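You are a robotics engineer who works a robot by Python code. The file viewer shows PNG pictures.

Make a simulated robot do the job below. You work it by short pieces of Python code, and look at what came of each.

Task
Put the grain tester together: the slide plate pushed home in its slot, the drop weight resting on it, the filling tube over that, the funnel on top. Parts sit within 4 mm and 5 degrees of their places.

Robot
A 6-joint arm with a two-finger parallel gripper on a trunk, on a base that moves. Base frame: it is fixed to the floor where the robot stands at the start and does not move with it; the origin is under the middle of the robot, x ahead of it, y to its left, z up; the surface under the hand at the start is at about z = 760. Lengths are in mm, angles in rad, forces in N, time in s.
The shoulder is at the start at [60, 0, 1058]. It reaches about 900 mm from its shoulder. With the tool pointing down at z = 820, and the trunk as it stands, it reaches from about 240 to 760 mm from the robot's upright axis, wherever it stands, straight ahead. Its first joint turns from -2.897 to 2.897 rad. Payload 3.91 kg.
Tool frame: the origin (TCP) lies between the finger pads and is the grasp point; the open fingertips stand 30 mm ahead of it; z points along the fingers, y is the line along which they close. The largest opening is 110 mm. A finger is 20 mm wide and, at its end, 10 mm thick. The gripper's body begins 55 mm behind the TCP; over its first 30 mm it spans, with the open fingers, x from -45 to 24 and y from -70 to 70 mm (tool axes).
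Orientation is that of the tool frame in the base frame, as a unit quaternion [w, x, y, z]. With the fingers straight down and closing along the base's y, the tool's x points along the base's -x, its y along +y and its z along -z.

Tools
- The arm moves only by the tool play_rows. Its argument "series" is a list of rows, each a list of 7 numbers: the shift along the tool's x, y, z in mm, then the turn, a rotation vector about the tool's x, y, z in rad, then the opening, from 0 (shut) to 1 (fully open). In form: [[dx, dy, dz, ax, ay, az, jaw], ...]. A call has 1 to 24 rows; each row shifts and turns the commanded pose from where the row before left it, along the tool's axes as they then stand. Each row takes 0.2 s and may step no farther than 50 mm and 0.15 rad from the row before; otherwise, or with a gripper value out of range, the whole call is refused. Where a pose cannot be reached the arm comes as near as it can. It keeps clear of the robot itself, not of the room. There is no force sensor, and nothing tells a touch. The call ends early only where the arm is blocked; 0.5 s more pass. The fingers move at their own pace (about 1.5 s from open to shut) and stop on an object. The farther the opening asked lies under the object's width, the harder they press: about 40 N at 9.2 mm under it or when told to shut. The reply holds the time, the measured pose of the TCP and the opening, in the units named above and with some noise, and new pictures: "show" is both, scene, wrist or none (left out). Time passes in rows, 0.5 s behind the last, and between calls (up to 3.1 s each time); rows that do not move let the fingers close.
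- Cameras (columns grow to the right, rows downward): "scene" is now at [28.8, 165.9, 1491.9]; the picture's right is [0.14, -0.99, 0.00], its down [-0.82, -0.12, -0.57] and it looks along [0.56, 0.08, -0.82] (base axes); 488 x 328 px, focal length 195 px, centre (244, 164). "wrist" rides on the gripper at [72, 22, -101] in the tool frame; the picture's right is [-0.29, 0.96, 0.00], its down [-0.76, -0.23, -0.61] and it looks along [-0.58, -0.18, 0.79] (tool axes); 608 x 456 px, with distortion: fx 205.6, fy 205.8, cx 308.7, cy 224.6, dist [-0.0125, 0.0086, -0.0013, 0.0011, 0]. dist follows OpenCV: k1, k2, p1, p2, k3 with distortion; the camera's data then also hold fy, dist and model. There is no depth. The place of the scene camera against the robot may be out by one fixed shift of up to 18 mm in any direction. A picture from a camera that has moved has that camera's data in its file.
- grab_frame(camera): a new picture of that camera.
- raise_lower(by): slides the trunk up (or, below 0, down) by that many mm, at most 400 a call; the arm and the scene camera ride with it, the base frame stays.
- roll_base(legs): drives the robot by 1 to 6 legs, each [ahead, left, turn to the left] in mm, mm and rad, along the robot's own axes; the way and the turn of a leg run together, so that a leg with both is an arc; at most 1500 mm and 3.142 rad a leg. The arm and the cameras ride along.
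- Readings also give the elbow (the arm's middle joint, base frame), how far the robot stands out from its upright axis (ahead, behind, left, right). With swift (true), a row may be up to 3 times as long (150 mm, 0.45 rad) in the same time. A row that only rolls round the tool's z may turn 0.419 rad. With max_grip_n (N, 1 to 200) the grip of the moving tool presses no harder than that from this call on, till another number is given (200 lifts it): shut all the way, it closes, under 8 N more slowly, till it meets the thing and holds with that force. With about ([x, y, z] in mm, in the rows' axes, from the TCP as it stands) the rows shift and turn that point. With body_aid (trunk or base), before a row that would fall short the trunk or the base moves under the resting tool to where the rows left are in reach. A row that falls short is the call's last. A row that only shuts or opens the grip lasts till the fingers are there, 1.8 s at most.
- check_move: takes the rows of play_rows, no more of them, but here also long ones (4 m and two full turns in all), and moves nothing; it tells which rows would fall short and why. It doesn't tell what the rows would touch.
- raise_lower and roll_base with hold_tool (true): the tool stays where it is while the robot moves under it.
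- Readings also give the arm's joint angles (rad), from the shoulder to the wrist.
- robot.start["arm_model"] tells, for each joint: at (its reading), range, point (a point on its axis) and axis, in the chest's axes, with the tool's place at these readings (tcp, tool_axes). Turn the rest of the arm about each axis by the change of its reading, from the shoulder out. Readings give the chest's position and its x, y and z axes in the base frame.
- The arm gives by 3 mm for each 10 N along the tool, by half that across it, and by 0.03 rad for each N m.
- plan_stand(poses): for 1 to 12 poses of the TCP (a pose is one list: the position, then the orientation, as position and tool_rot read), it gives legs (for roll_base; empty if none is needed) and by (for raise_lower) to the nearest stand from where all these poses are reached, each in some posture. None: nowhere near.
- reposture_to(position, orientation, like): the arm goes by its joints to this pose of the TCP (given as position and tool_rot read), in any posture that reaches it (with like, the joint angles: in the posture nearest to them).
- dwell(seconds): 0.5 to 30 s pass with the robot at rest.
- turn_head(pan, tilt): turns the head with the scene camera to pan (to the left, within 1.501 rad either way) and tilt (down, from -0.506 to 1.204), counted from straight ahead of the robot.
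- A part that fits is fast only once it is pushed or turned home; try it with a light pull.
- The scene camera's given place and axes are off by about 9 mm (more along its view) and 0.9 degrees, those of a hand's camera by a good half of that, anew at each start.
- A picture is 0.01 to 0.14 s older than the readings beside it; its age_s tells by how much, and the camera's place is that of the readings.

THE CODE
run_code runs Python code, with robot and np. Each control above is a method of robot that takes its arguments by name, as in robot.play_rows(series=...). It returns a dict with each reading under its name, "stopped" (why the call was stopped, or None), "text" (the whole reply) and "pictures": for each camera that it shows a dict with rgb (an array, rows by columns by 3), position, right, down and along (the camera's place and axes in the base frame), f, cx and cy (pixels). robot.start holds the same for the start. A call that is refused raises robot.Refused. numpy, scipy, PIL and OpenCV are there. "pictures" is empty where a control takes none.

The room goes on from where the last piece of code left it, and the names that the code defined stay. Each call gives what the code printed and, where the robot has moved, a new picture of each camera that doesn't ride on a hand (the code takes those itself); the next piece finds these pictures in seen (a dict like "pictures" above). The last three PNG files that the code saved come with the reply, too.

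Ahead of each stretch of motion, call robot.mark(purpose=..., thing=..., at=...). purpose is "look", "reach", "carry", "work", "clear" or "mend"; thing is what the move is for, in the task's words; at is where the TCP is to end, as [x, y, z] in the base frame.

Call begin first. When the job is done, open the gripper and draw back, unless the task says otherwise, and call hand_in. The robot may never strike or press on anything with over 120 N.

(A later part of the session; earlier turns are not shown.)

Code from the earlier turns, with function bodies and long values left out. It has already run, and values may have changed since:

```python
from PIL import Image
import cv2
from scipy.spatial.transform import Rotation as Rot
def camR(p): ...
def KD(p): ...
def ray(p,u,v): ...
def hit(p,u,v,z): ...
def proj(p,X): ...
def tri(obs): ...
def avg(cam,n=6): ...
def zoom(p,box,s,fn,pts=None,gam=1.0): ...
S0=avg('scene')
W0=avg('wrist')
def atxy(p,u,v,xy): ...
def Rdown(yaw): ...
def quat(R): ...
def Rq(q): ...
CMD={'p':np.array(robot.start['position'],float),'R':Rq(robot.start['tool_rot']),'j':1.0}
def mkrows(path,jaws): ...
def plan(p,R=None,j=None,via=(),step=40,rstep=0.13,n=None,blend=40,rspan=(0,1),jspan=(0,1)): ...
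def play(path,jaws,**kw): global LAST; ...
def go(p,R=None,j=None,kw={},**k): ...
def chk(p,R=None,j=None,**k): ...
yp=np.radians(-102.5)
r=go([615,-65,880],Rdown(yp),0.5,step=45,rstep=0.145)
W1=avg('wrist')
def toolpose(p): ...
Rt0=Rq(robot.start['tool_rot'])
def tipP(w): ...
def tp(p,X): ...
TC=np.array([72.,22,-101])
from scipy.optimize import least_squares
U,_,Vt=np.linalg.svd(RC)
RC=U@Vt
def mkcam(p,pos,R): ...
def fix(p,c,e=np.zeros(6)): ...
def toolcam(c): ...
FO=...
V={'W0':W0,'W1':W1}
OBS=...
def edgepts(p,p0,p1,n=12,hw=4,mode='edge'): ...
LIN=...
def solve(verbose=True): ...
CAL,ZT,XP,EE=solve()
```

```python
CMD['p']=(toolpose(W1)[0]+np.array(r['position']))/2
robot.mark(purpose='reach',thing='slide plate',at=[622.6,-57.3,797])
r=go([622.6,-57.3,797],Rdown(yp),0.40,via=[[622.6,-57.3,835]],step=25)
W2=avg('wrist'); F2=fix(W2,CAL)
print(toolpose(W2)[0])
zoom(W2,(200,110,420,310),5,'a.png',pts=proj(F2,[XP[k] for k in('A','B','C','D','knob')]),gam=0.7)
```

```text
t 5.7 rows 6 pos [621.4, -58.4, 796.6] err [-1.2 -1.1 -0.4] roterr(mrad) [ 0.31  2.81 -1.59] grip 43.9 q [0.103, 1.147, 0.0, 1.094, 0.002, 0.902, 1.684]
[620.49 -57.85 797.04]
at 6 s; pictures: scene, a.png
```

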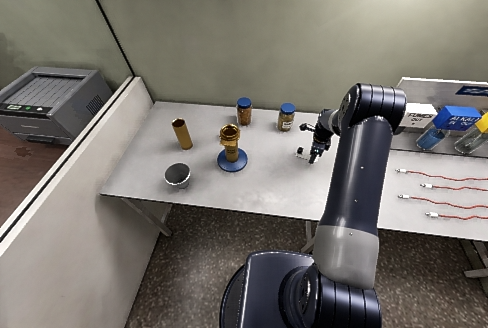

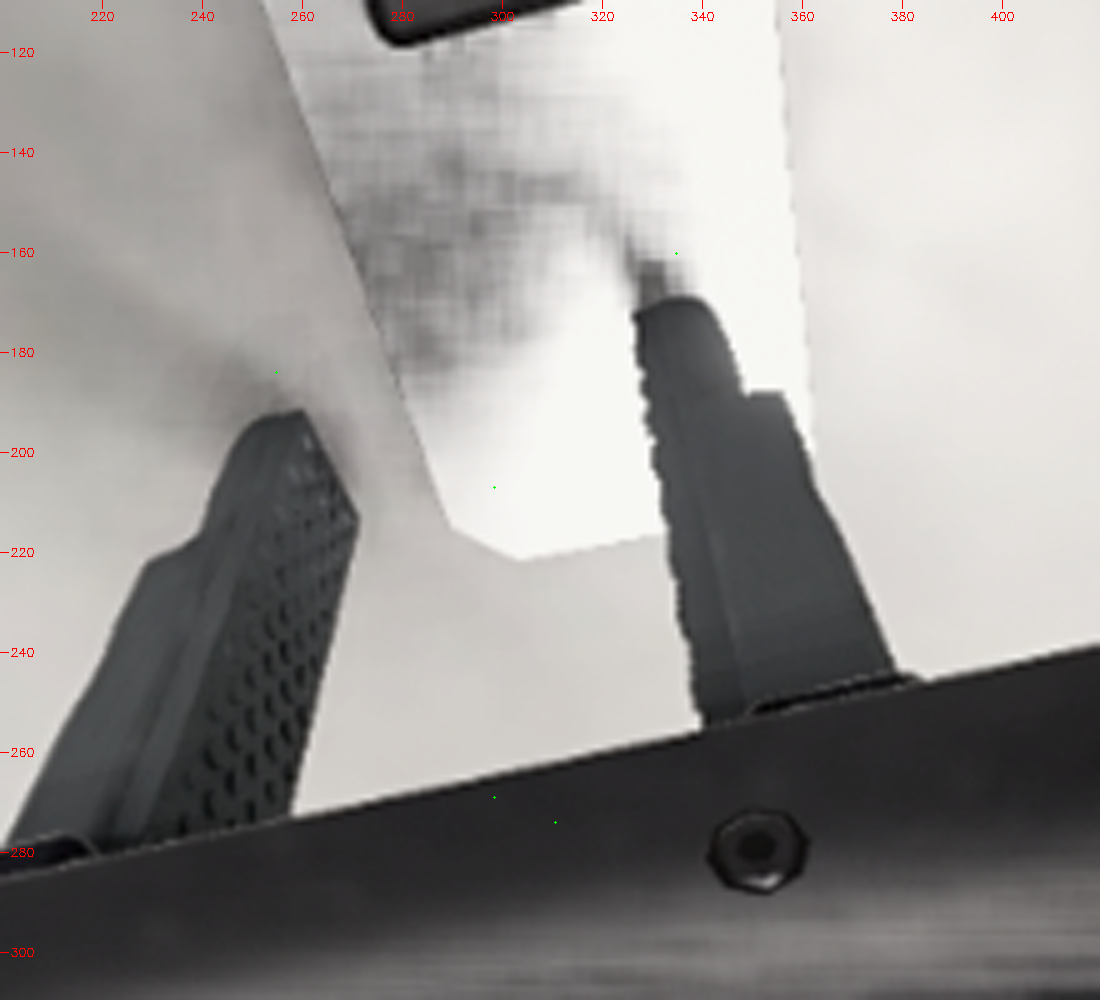

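```python
S2=avg('scene')
zoom(W2,(0,0,608,456),2,'a.png',pts=proj(F2,[XP[k] for k in('A','B','C','D','knob')]),gam=0.8)
zoom(S2,(200,90,360,190),7,'b.png')
zoom(S0,(200,90,360,190),7,'c.png')
print(r['text'])
print(S2['position'],S0['position'])
```

```text
time_s: 5.7
position: [621.4, -58.4, 796.6]
tool_rot: [-0.001, 0.78, 0.625, -0.001]
grip_width: 43.9
joint angles: [0.103, 1.147, 0.0, 1.094, 0.002, 0.902, 1.684]
elbow: [379.5, -30.2, 1237.5]
joints allow a turn about the tool's z of: [1.222, -4.712]
trunk travel left (down, up): [-498.0, 92.0]
robot x, y, heading: [-2.2, -0.2, -0.005]
stands out: [682.0, 296.0, 296.0, 296.0]
chest position: [1.3, 0.0, 1057.5]
chest axes: [[1.0, 0.0, -0.0012], [0.0, 1.0, -0.0003], [0.0012, 0.0003, 1.0]]
head pan, tilt: [0.145, 0.969]
[  29.9  166.  1491.9] [  28.8  165.9 1491.9]
at 6 s; pictures: a.png, b.png, c.png
```

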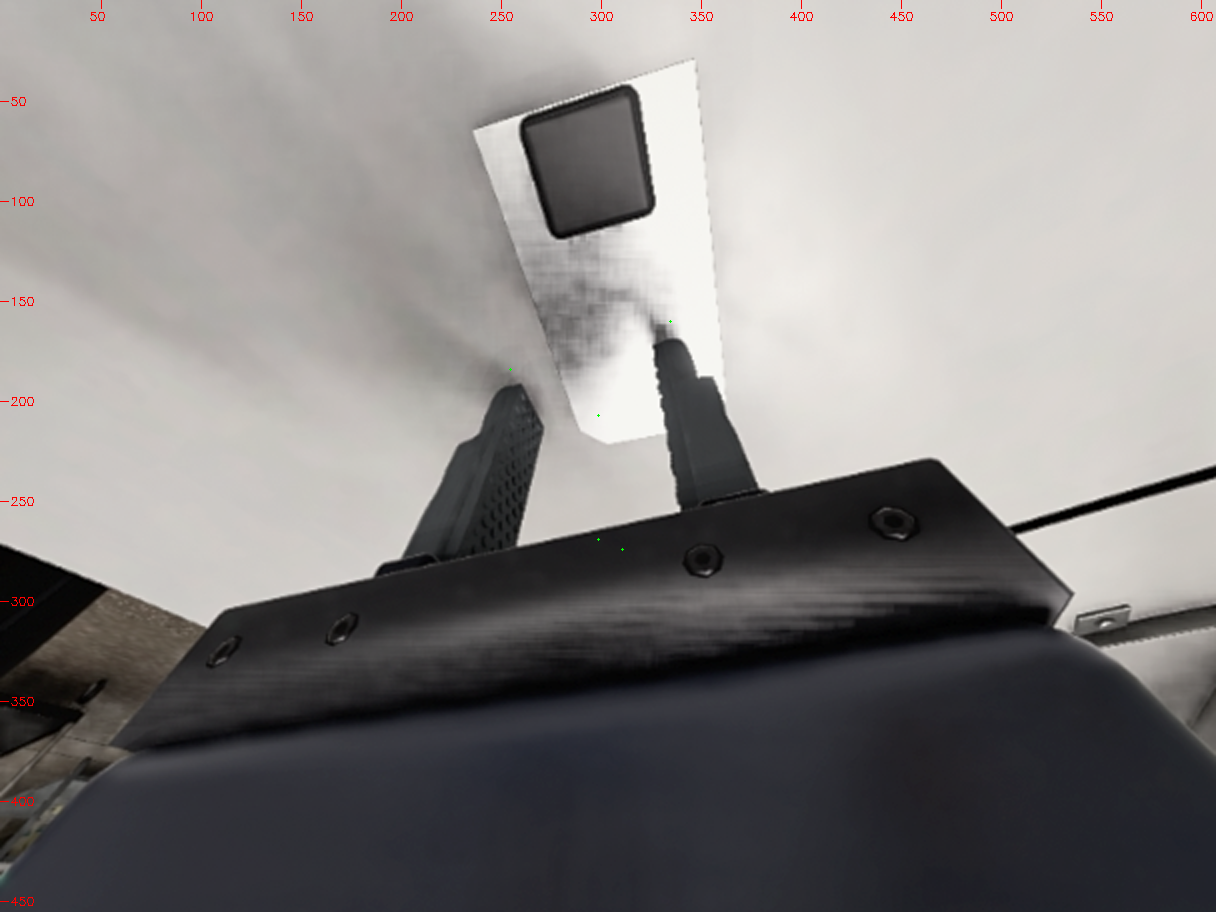

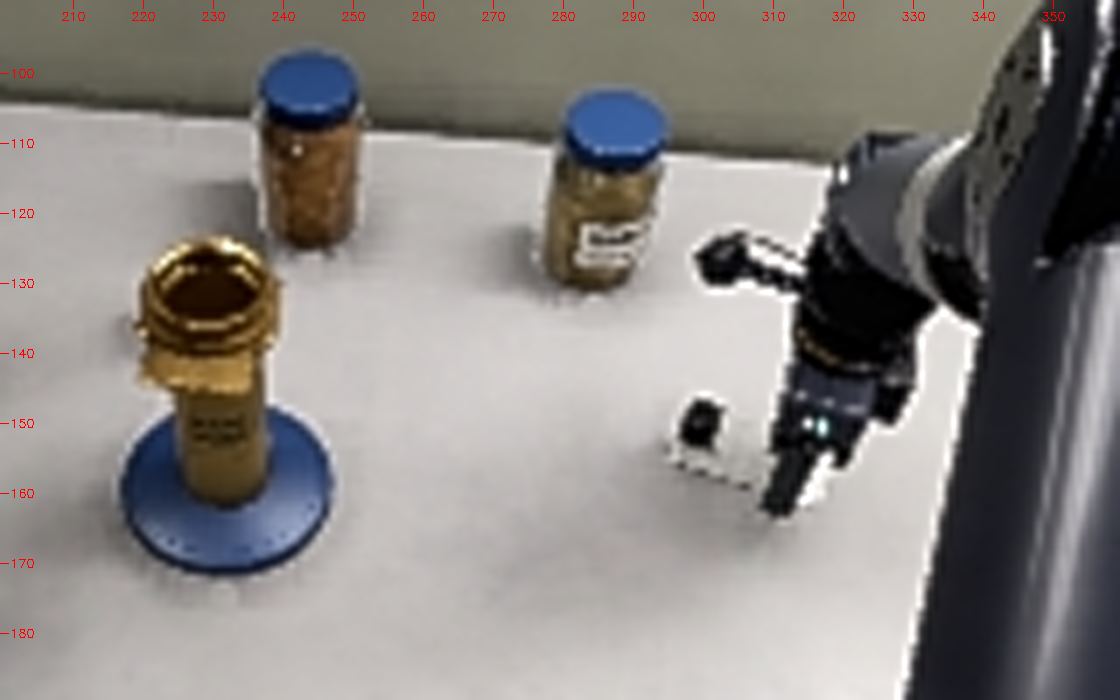

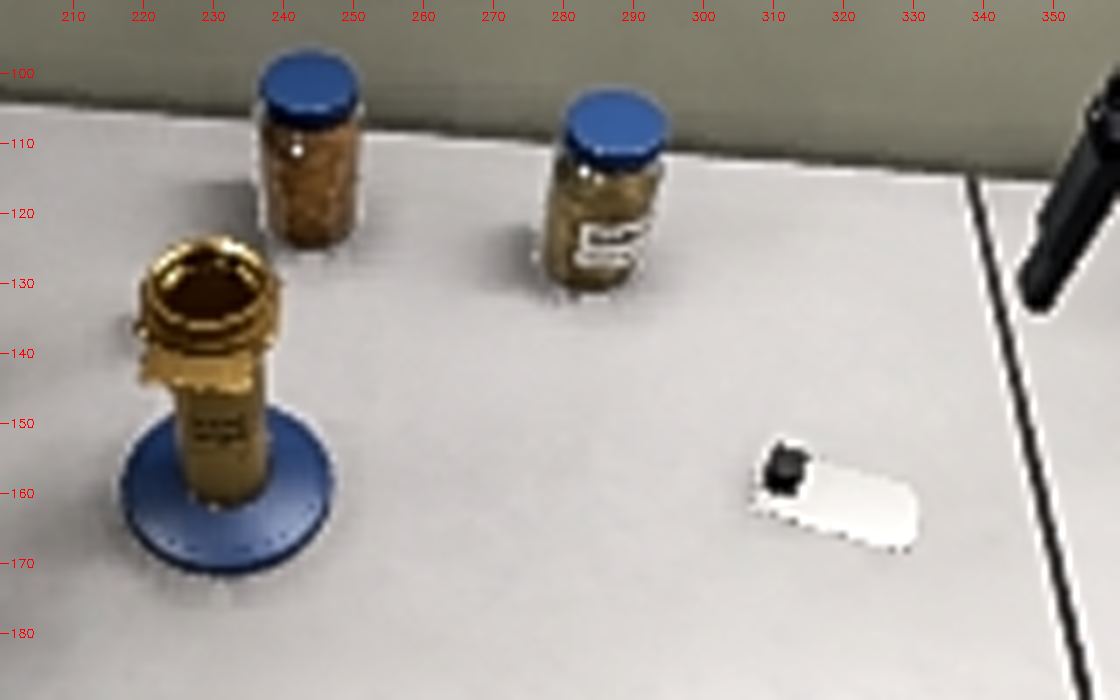

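```python
zoom(W2,(225,15,365,135),8,'a.png',gam=0.9)
zoom(W2,(520,285,600,340),12,'b.png',gam=0.9,pts=proj(F2,[XP[k] for k in('screw','tab')]))
def fitline(P):
    P=np.array(P)[:,:2];m=P.mean(0);d=np.linalg.svd(P-m)[2][0];return m,d
def isect(l1,l2):
    t=np.linalg.solve(np.c_[l1[1],-l2[1]],l2[0]-l1[0]);return l1[0]+t[0]*l1[1]
P2={k:hit(F2,u,v,763) for k,(u,v) in dict(A=(235.5,64.5),B=(347,28.5),C=(290,215),D=(303.5,221.7),E=(362,192)).items()}
for k in P2: print(k,P2[k],P2[k]-XP.get(k,P2[k]))
print(np.linalg.norm(P2['A']-P2['B']),np.linalg.norm(P2['A']-P2['C']))
for a,b in('AC','BE','AB'): d=P2[b]-P2[a]; print(np.degrees(np.arctan2(d[1],d[0])))
print('knob',hit(F2,294,80,785))
```

```text
A [630.86  17.06 763.  ] [32.52 55.42  0.16]
B [683.5    1.75 763.  ] [30.68 52.22 -0.29]
C [605.28 -72.1  763.  ] [27.   56.32  0.14]
D [610.94 -82.67 763.  ] [26.26 57.61 -0.07]
E [659.73 -80.68 763.  ] [0. 0. 0.]
54.828281600372144 92.76194477544762
-106.00802418026497
-106.08867084646263
-16.225137132180794
knob [654.07  -2.2  785.  ]
at 6 s; pictures: a.png, b.png
```

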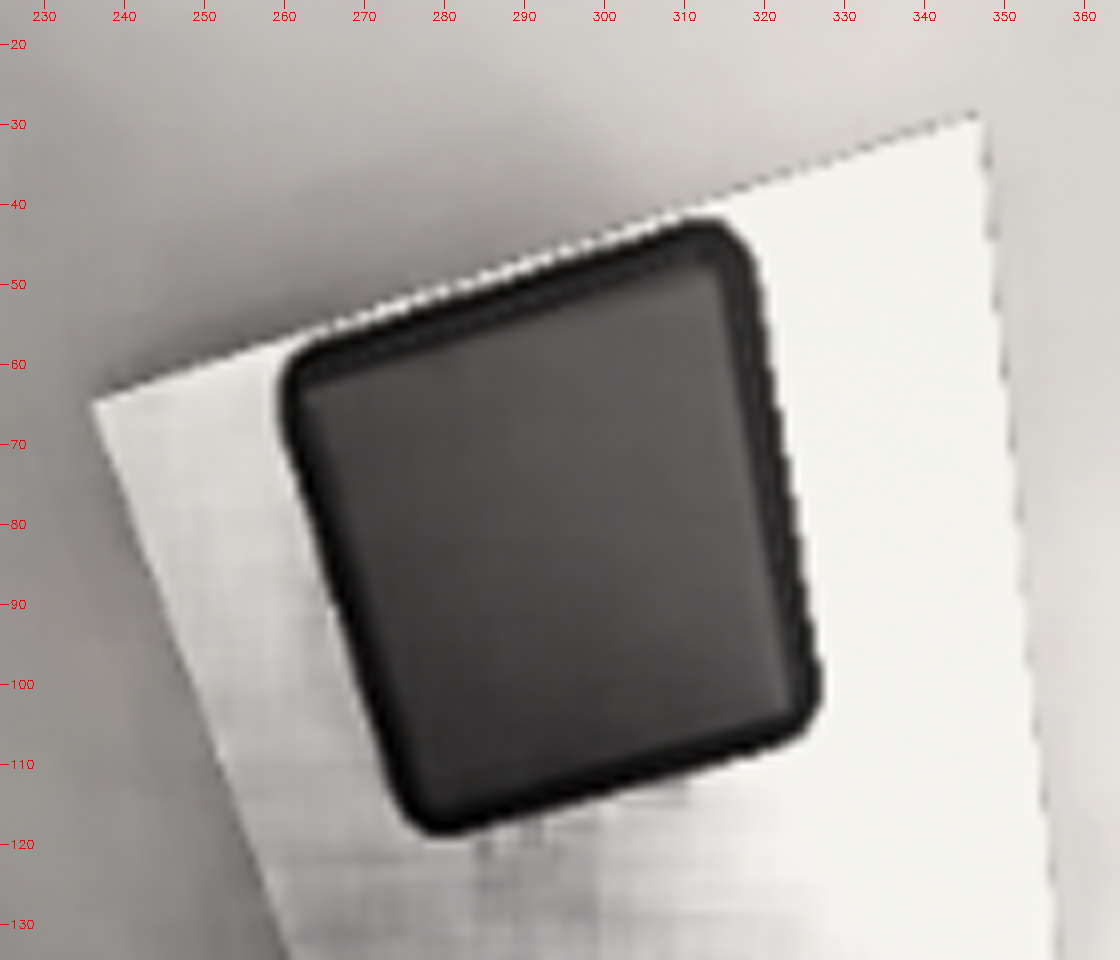

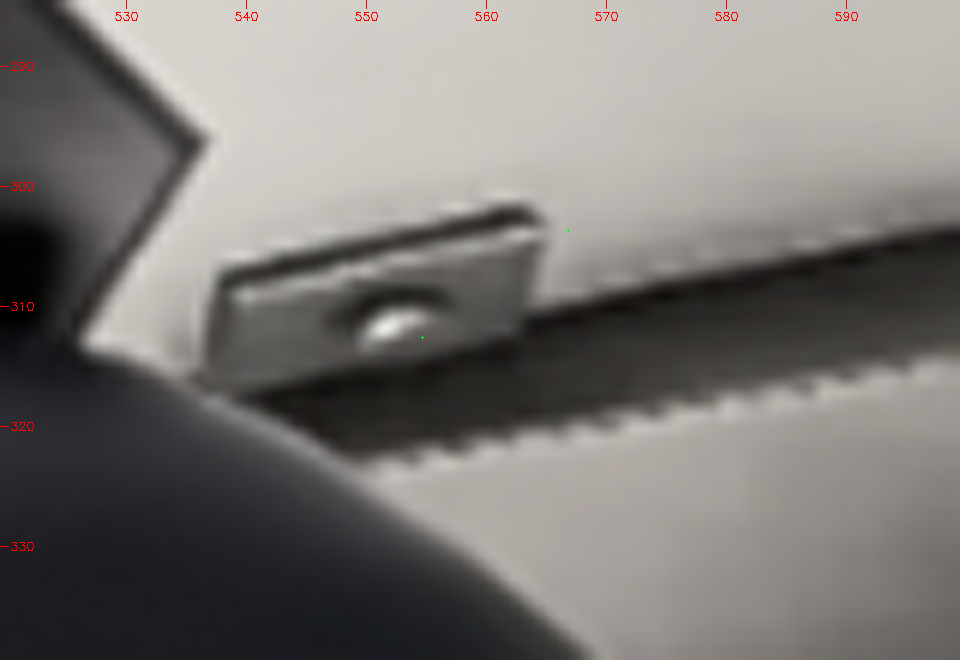

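```python
yp=np.radians(-106.1); dp=np.array([np.cos(yp),np.sin(yp),0])
K=np.array([654.0,-2.2,797])
CMD['p']=(toolpose(W2)[0]+np.array(r['position']))/2
robot.mark(purpose='mend',thing='slide plate',at=list(K))
r=go(K,Rdown(yp),0.40,via=[K+dp*36+[0,0,5]],step=22,blend=12,rspan=(0,0.6))
W3=avg('wrist'); F3=fix(W3,CAL)
print(toolpose(W3)[0])
zoom(W3,(200,110,420,310),5,'a.png',pts=proj(F3,[P2[k] for k in 'ABCD']+[[654,-2.2,785]]),gam=0.7)
```

```text
t 7.3 rows 6 pos [654.8, -2.7, 796.5] err [ 0.8 -0.5 -0.5] roterr(mrad) [-1.2   1.6   2.81] grip 43.9 q [0.005, 1.213, 0.0, 0.944, 0.0, 0.986, 1.845]
[653.29  -2.28 797.13]
at 7 s; pictures: scene, a.png
```

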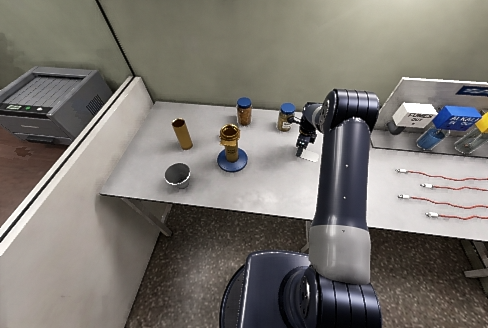

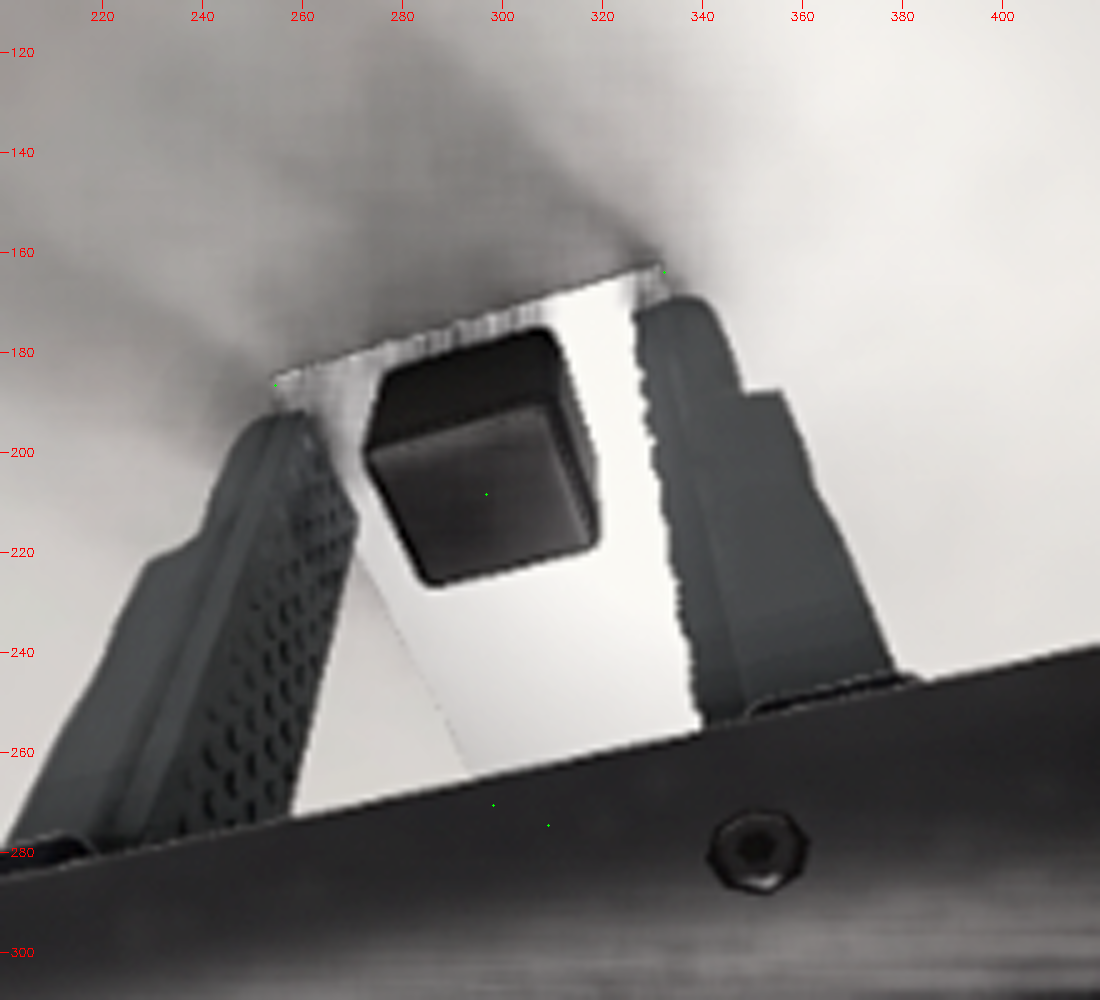

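```python
def grip(j,**kw):
    return play([(CMD['p'],CMD['R'])],[j],**kw)
robot.mark(purpose='reach',thing='slide plate',at=list(K))
r=grip(0.0)
W4=avg('wrist'); F4=fix(W4,CAL)
print(toolpose(W4)[0])
zoom(W4,(235,145,365,275),8,'a.png',pts=proj(F4,[P2[k] for k in 'ABCD']+[[654,-2.2,785]]),gam=0.7)
for dy in(200,250,300):
    ps=[[q[0],q[1]-dy]+q[2:] for q in [[400,293,990]+quat(Rdown(0)),[700,372,800]+quat(Rdown(0)),[610,535,905]+quat(Rdown(0)),[405,490,840]+quat(Rdown(0)),[548,297,1230]+quat(Rdown(0))]]
    print(dy,robot.plan_stand(poses=ps)['text'])
```

```text
t 8.1 rows 1 pos [655.1, -2.4, 796.6] err [ 1.1 -0.2 -0.4] roterr(mrad) [-0.81  4.4   2.81] grip 25.1 q [0.003, 1.215, 0.0, 0.941, 0.0, 0.99, 1.845]
[653.56  -2.01 797.29]
200 legs: [[150.0, 75.0, 0.0]]
by: 0.0
250 legs: [[75.0, 75.0, 0.0]]
by: 0.0
300 legs: [[75.0, 0.0, 0.0]]
by: 0.0
at 8 s; pictures: scene, a.png
```

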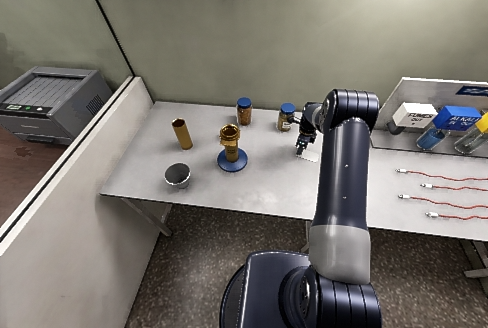

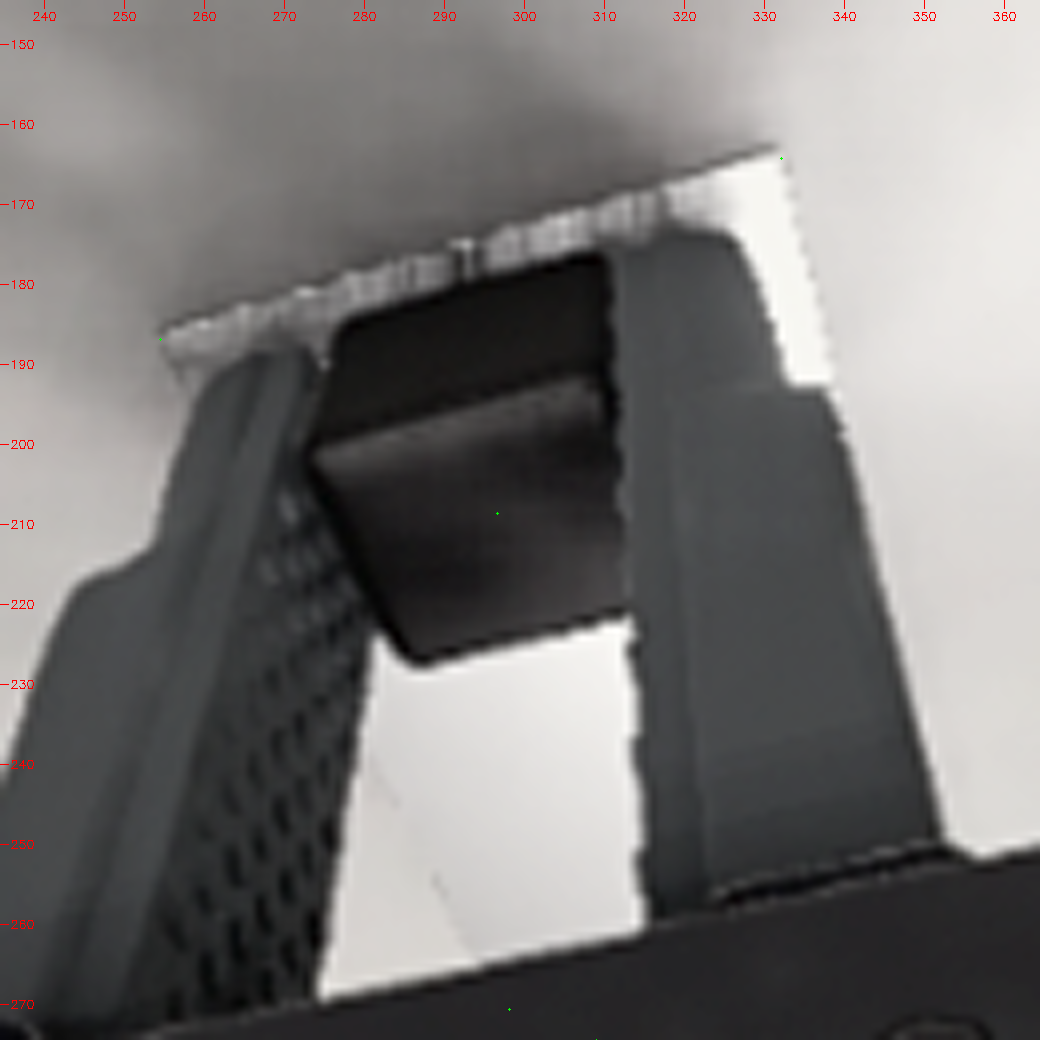

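```python
o4,R4=toolpose(W4)
PL={k:R4.T@(P2[k]-o4) for k in 'ABCDE'}; print(PL)
T={'pre':[400,293,1000],'weight':[700,372,800],'tube':[610,535,905],'tubeUp':[610,535,1130],'funnel':[405,490,840],'top':[548,297,1160],'topUp':[548,297,1230]}
for dx,dy in((0,280),(30,280)):
    for k,q in T.items():
        print(dx,dy,k,robot.plan_stand(poses=[[q[0]-dx,q[1]-dy,q[2]]+quat(Rdown(0))])['text'].replace('\n',' '))
print(hit(S0,250,252,900),hit(S0,280,250,900),hit(S0,280,250,800),hit(S0,280,250,700))
```

```text
{'A': array([ 12.08, -26.96,  34.39]), 'B': array([11.95, 27.87, 34.16]), 'C': array([-80.68, -26.83,  34.52]), 'D': array([-89.27, -18.47,  34.5 ]), 'E': array([-73.84,  27.87,  34.28])}
0 280 pre legs: [] by: 0.0
0 280 weight legs: [[150.0, 75.0, 0.0]] by: 0.0
0 280 tube legs: [[75.0, 0.0, 0.0]] by: 0.0
0 280 tubeUp legs: [[150.0, 75.0, 0.0]] by: 0.0
0 280 funnel legs: [] by: 0.0
0 280 top legs: [[75.0, 0.0, 0.0]] by: 0.0
0 280 topUp legs: [[75.0, 0.0, 0.0]] by: 0.0
30 280 pre legs: [] by: 0.0
30 280 weight legs: [[75.0, 0.0, 0.0]] by: 0.0
30 280 tube legs: [[75.0, 0.0, 0.0]] by: 0.0
30 280 tubeUp legs: [[75.0, 75.0, 0.0]] by: 0.0
30 280 funnel legs: [] by: 0.0
30 280 top legs: [] by: 0.0
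30 280 topUp legs: [[75.0, 0.0, 0.0]] by: 0.0
[136.11 164.29 900.  ] [153.52  80.91 900.  ] [174.59  66.55 800.  ] [195.66  52.19 700.  ]
at 8 s; pictures: scene
```

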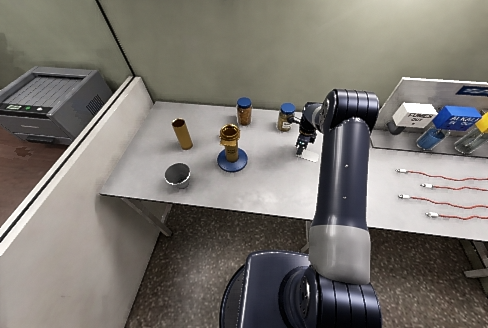

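```python
def reach(p,R):
    return robot.check_move(series=mkrows([(np.array(p,float),R)],[0.0]))['text'].replace('\n',' ')
for dx,dy in((0,300),(70,300)):
    for k,q in T.items():
        print(dx,dy,k,reach([q[0]-dx,q[1]-dy,q[2]],Rdown(0))[:260])
print(reach([400-70,-7,1100],Rdown(0)))
```

```text
0 300 pre every row is in reach
0 300 weight every row is in reach
0 300 tube every row is in reach
0 300 tubeUp every row is in reach
0 300 funnel every row is in reach
0 300 top every row is in reach
0 300 topUp every row is in reach
70 300 pre every row is in reach
70 300 weight every row is in reach
70 300 tube every row is in reach
70 300 tubeUp every row is in reach
70 300 funnel every row is in reach
70 300 top every row is in reach
70 300 topUp every row is in reach
every row is in reach
at 8 s; pictures: scene
```

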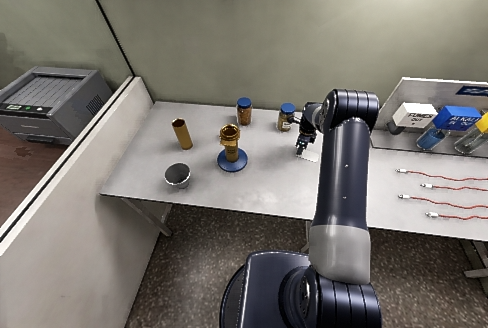

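```python
robot.mark(purpose='carry',thing='slide plate',at=[500,150,1040])
r=go([450,-20,1040],Rdown(0),via=[[654,-2.2,870]],step=42,rstep=0.145,rspan=(0.08,1),blend=55)
rb=robot.roll_base(legs=[[50,170,0]])
print(rb['text'])
W5=avg('wrist'); F5=fix(W5,CAL); S5=avg('scene')
print(toolpose(W5))
zoom(W5,(0,0,608,456),2,'a.png',gam=0.8)
```

```text
t 12.7 rows 17 pos [451.8, -20.2, 1040.2] err [ 1.8 -0.2  0.2] roterr(mrad) [-2.  2.  2.] grip 25.1 q [0.054, 0.353, 0.0, 1.641, -0.002, 1.15, -0.054]
time_s: 14.0
position: [501.4, 153.3, 1039.2]
tool_rot: [-0.002, -0.001, 1.0, -0.003]
grip_width: 25.1
joint angles: [0.054, 0.354, 0.0, 1.639, -0.002, 1.15, -0.054]
elbow: [208.9, 166.7, 1407.6]
trunk travel left (down, up): [-498.0, 92.0]
robot x, y, heading: [49.8, 169.6, -0.0]
stands out: [498.0, 296.0, 297.0, 296.0]
chest position: [50.7, 173.8, 1057.8]
chest axes: [[1.0, 0.0, -0.0012], [0.0, 1.0, -0.0029], [0.0012, 0.0029, 1.0]]
head pan, tilt: [0.145, 0.969]
(array([ 502.04,  152.76, 1039.54]), array([[-1., -0., -0.],
       [-0.,  1., -0.],
       [ 0., -0., -1.]]))
at 14 s; pictures: scene, a.png
```

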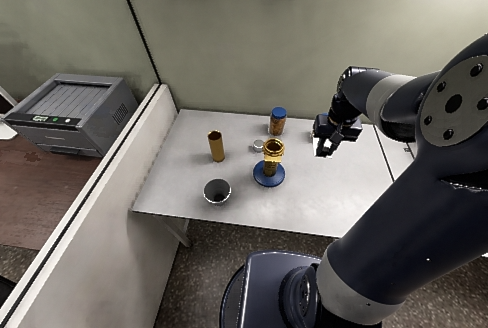

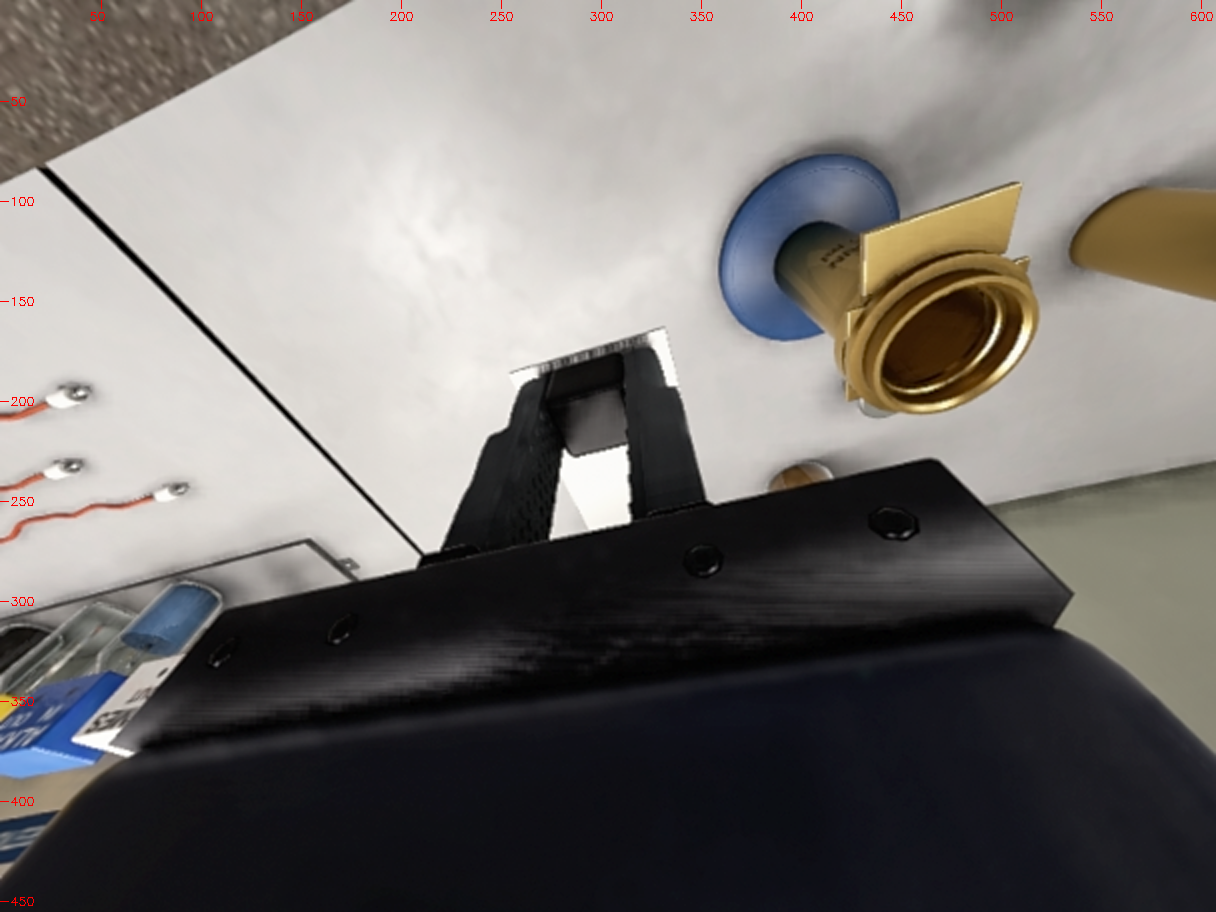

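```python
zoom(W5,(405,80,530,215),8,'a.png',gam=0.9)
zoom(W5,(235,145,365,275),8,'b.png',gam=0.7,pts=proj(toolcam(CAL),[PL[k] for k in 'ABCDE']))
zoom(S5,(195,120,300,215),10,'c.png')
for u,v in[(430.5,117),(509,90.5)]:
    print([hit(F5,u,v,z) for z in(935,945,955)])
print(tri([(F5,430.5,117),(S0,235.5,145.6)]),tri([(F5,509,90.5),(S0,219.8,144.3)]))
```

```text
[array([502.41, 272.19, 935.  ]), array([499.15, 267.55, 945.  ]), array([495.88, 262.92, 955.  ])]
[array([500.86, 331.75, 935.  ]), array([497.67, 324.11, 945.  ]), array([494.49, 316.48, 955.  ])]
(array([503.23, 272.45, 919.69]), [array([-7.51, -2.38]), array([-1.25, -1.33])]) (array([498.25, 331.2 , 925.5 ]), [array([-8.7 , -4.28]), array([-0.99, -1.73])])
at 14 s; pictures: a.png, b.png, c.png
```

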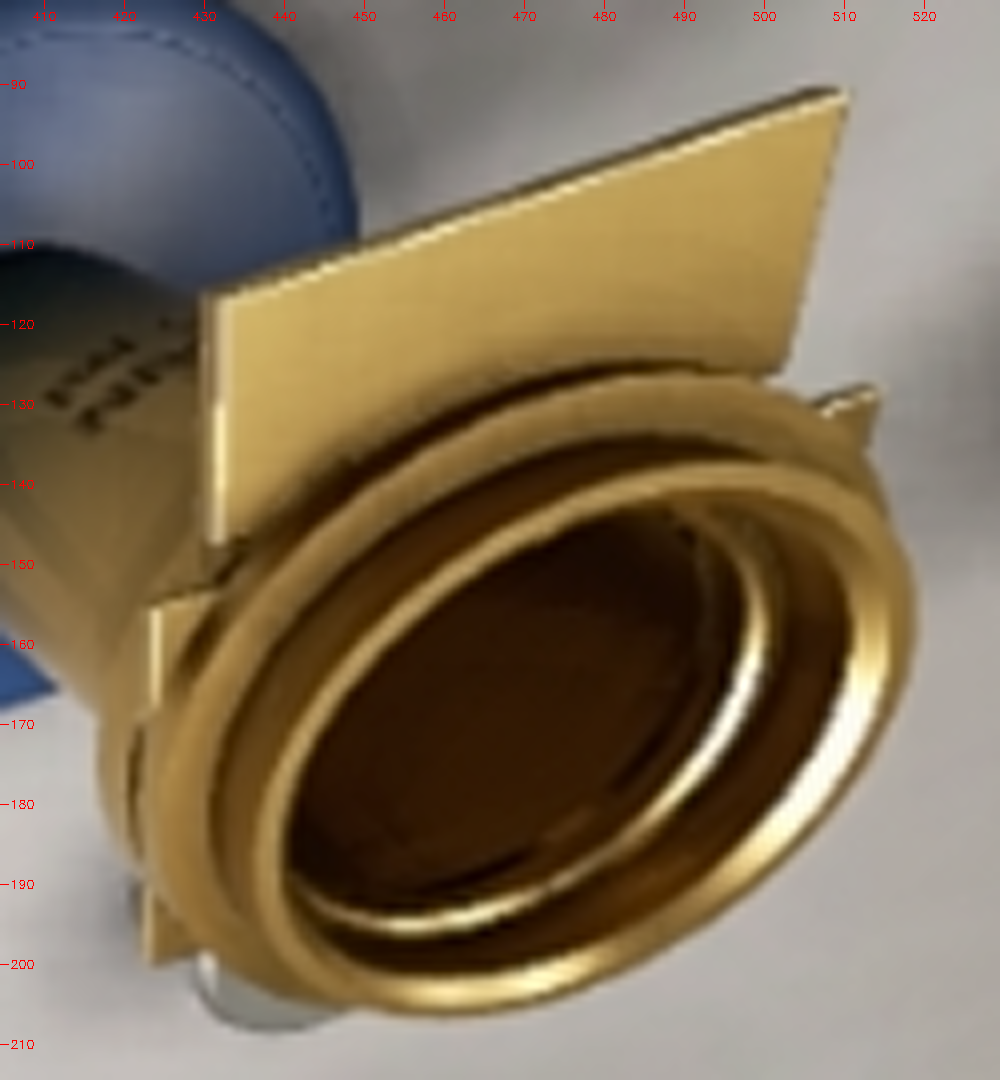

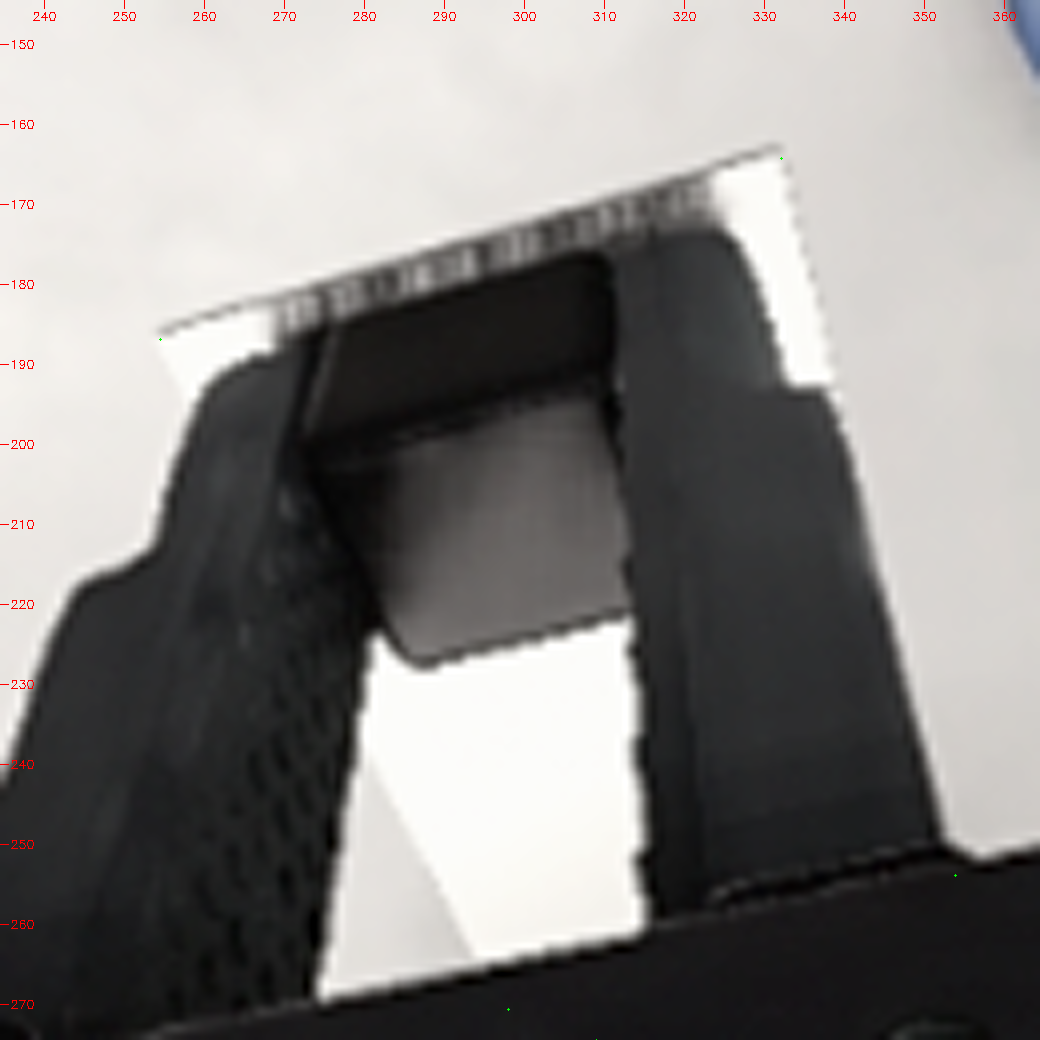

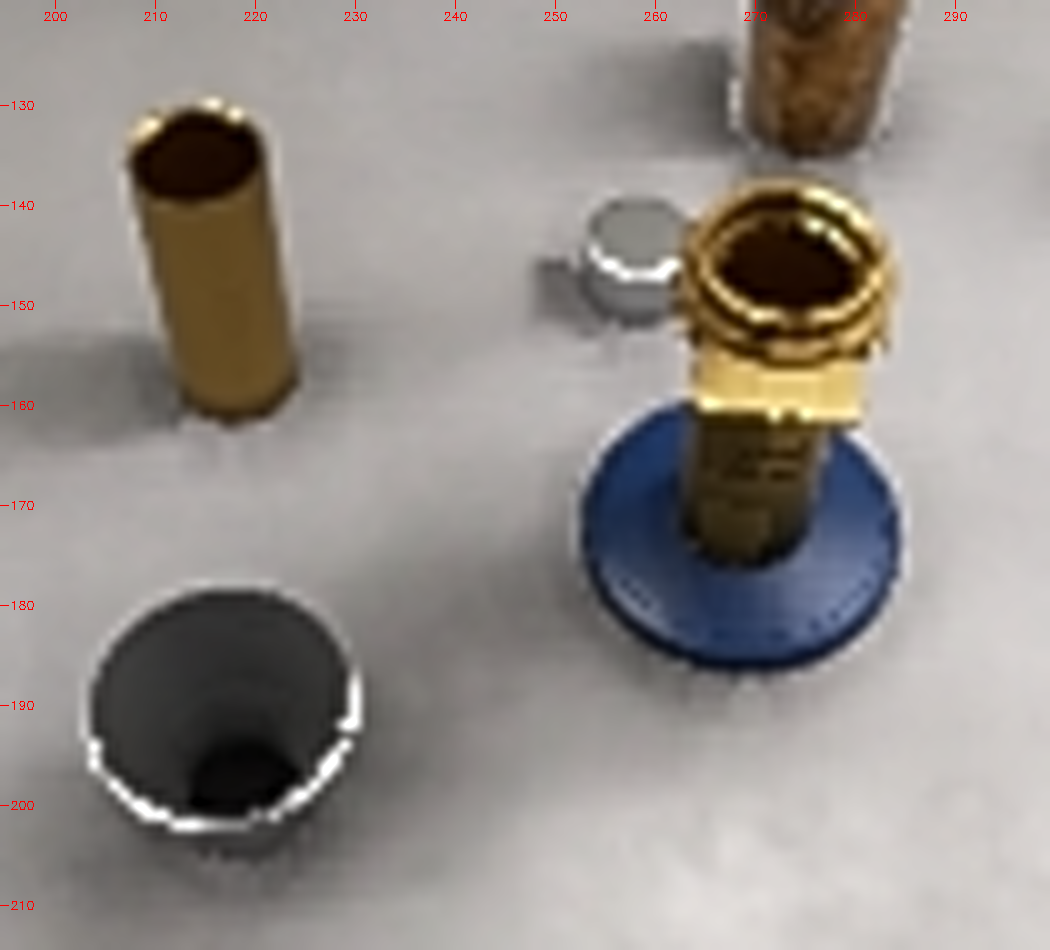

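```python
def rebase(W,r):
    o,R=toolpose(W); CMD['p']=o.copy(); CMD['R']=R.copy()
print(Rot.from_matrix(toolpose(W5)[1]@Rdown(0).T).as_rotvec()*1000)
rebase(W5,rb)
robot.mark(purpose='carry',thing='slide plate',at=[468,212,985])
r=go([468,212,985],Rdown(0),step=30)
W6=avg('wrist'); F6=fix(W6,CAL)
print(toolpose(W6)[0],Rot.from_matrix(toolpose(W6)[1]@Rdown(0).T).as_rotvec()*1000)
zoom(W6,(0,0,608,456),2,'a.png',gam=0.8)
zoom(W6,(340,130,490,260),8,'b.png',gam=0.8)
```

```text
[-3.35  1.88  1.37]
t 15.7 rows 6 pos [467.4, 210.7, 985.6] err [-0.6 -1.3  0.6] roterr(mrad) [-2. -0.  2.] grip 25.1 q [-0.108, 0.367, 0.0, 1.82, -0.002, 0.956, 0.108]
[467.8  210.56 984.19] [-1.23  1.89 -0.26]
at 16 s; pictures: scene, a.png, b.png
```

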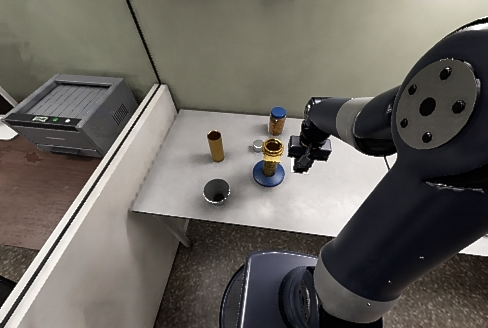

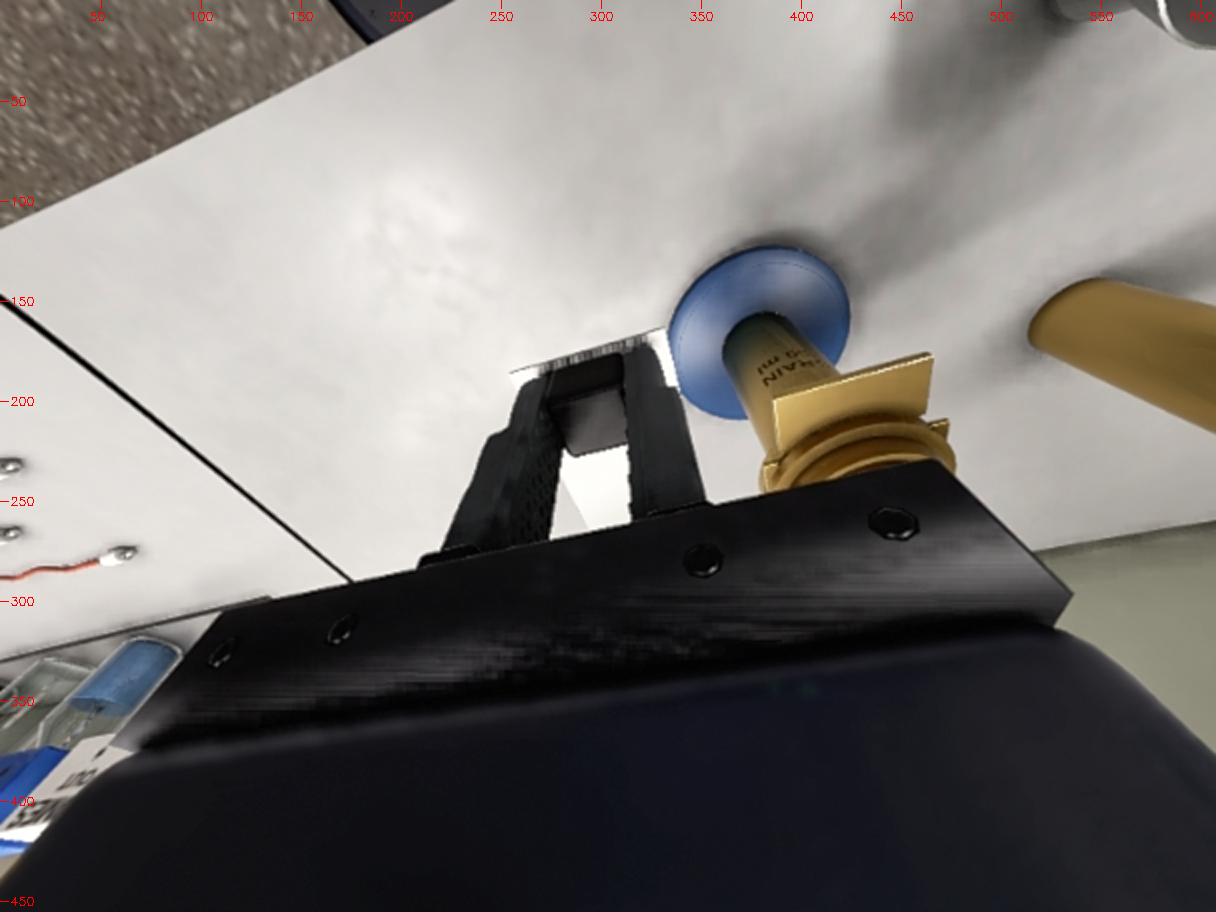

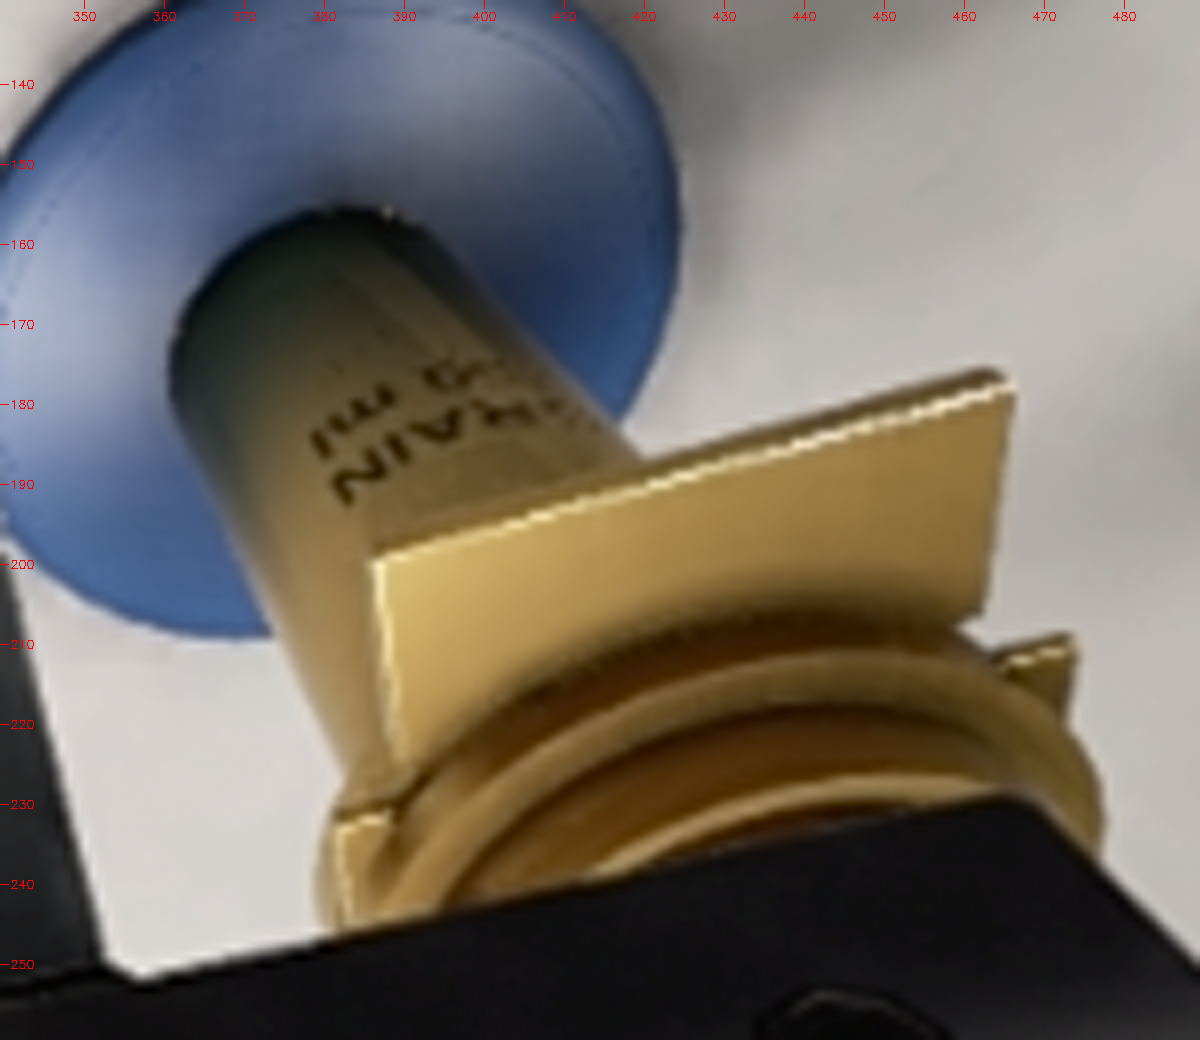

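```python
def panel(items,fn,s=16,h=16,gam=0.9,cols=4,marks=None):
    tiles=[]
    for i,(p,u,v) in enumerate(items):
        x0=int(round(u))-h;y0=int(round(v))-h
        big=cv2.copyMakeBorder(p['rgb'],40,40,40,40,cv2.BORDER_CONSTANT)
        a=big[y0+40:y0+40+2*h,x0+40:x0+40+2*h]; a=(255*(a/255.)**gam).astype(np.uint8)
        a=cv2.resize(a,None,fx=s,fy=s,interpolation=cv2.INTER_CUBIC)
        c=(int(round((u-x0+.5)*s)),int(round((v-y0+.5)*s)))
        cv2.circle(a,c,2,(255,0,0),-1); cv2.putText(a,'%.1f %.1f'%(u,v),(4,14),0,.5,(255,0,0),1)
        tiles.append(a)
    while len(tiles)%cols: tiles.append(np.zeros_like(tiles[0]))
    Image.fromarray(np.vstack([np.hstack(tiles[i:i+cols]) for i in range(0,len(tiles),cols)])).save(fn)
V.update(W5=W5,W6=W6,W2=W2)
NEW={'Lfr':[('W5',432.0,116.8),('W6',386.5,199.6)],'Lfl':[('W5',510.3,91.6),('W6',466.3,177.6)],'Lrl':[('W5',502.7,126.0),('W6',462.3,206.3)],'Lrr':[('W5',431.6,147.5),('W6',389.5,224.5)],
 'Rr':[('W5',423.6,155.8),('W6',382,232.7)],'Rl':[('W5',514.5,128.6),('W6',474.2,210.3)]}
panel([(V[v],u,w) for n in NEW for v,u,w in NEW[n]],'a.png',s=16,h=10)
for n in NEW: print(n,tri([(fix(V[v],CAL),u,w) for v,u,w in NEW[n]]))
panel([(W0,141,150),(W5,39.5,195.5),(W0,189,165),(W5,36,233),(W6,6,233),(W0,170,201),(W5,89,244),(W6,63,276),(W5,174.5,282),(W0,257.3,238.3),(W5,154,270)],'b.png',s=10,h=16)
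```

```text
Lfr (array([502.44, 273.18, 936.17]), [array([0.37, 0.12]), array([-0.35, -0.17])])
Lfl (array([502.01, 332.9 , 934.88]), [array([-0.21,  0.01]), array([0.23, 0.04])])
Lrl (array([529.08, 333.89, 934.92]), [array([-0.38, -0.02]), array([0.4, 0.1])])
Lrr (array([530.29, 274.56, 935.04]), [array([-0.09, -0.02]), array([0.11, 0.04])])
Rr (array([535.3 , 266.69, 937.58]), [array([0.18, 0.06]), array([-0.16, -0.08])])
Rl (array([532.68, 341.13, 938.97]), [array([-0.42, -0.01]), array([0.44, 0.1 ])])
at 16 s; pictures: a.png, b.png
```

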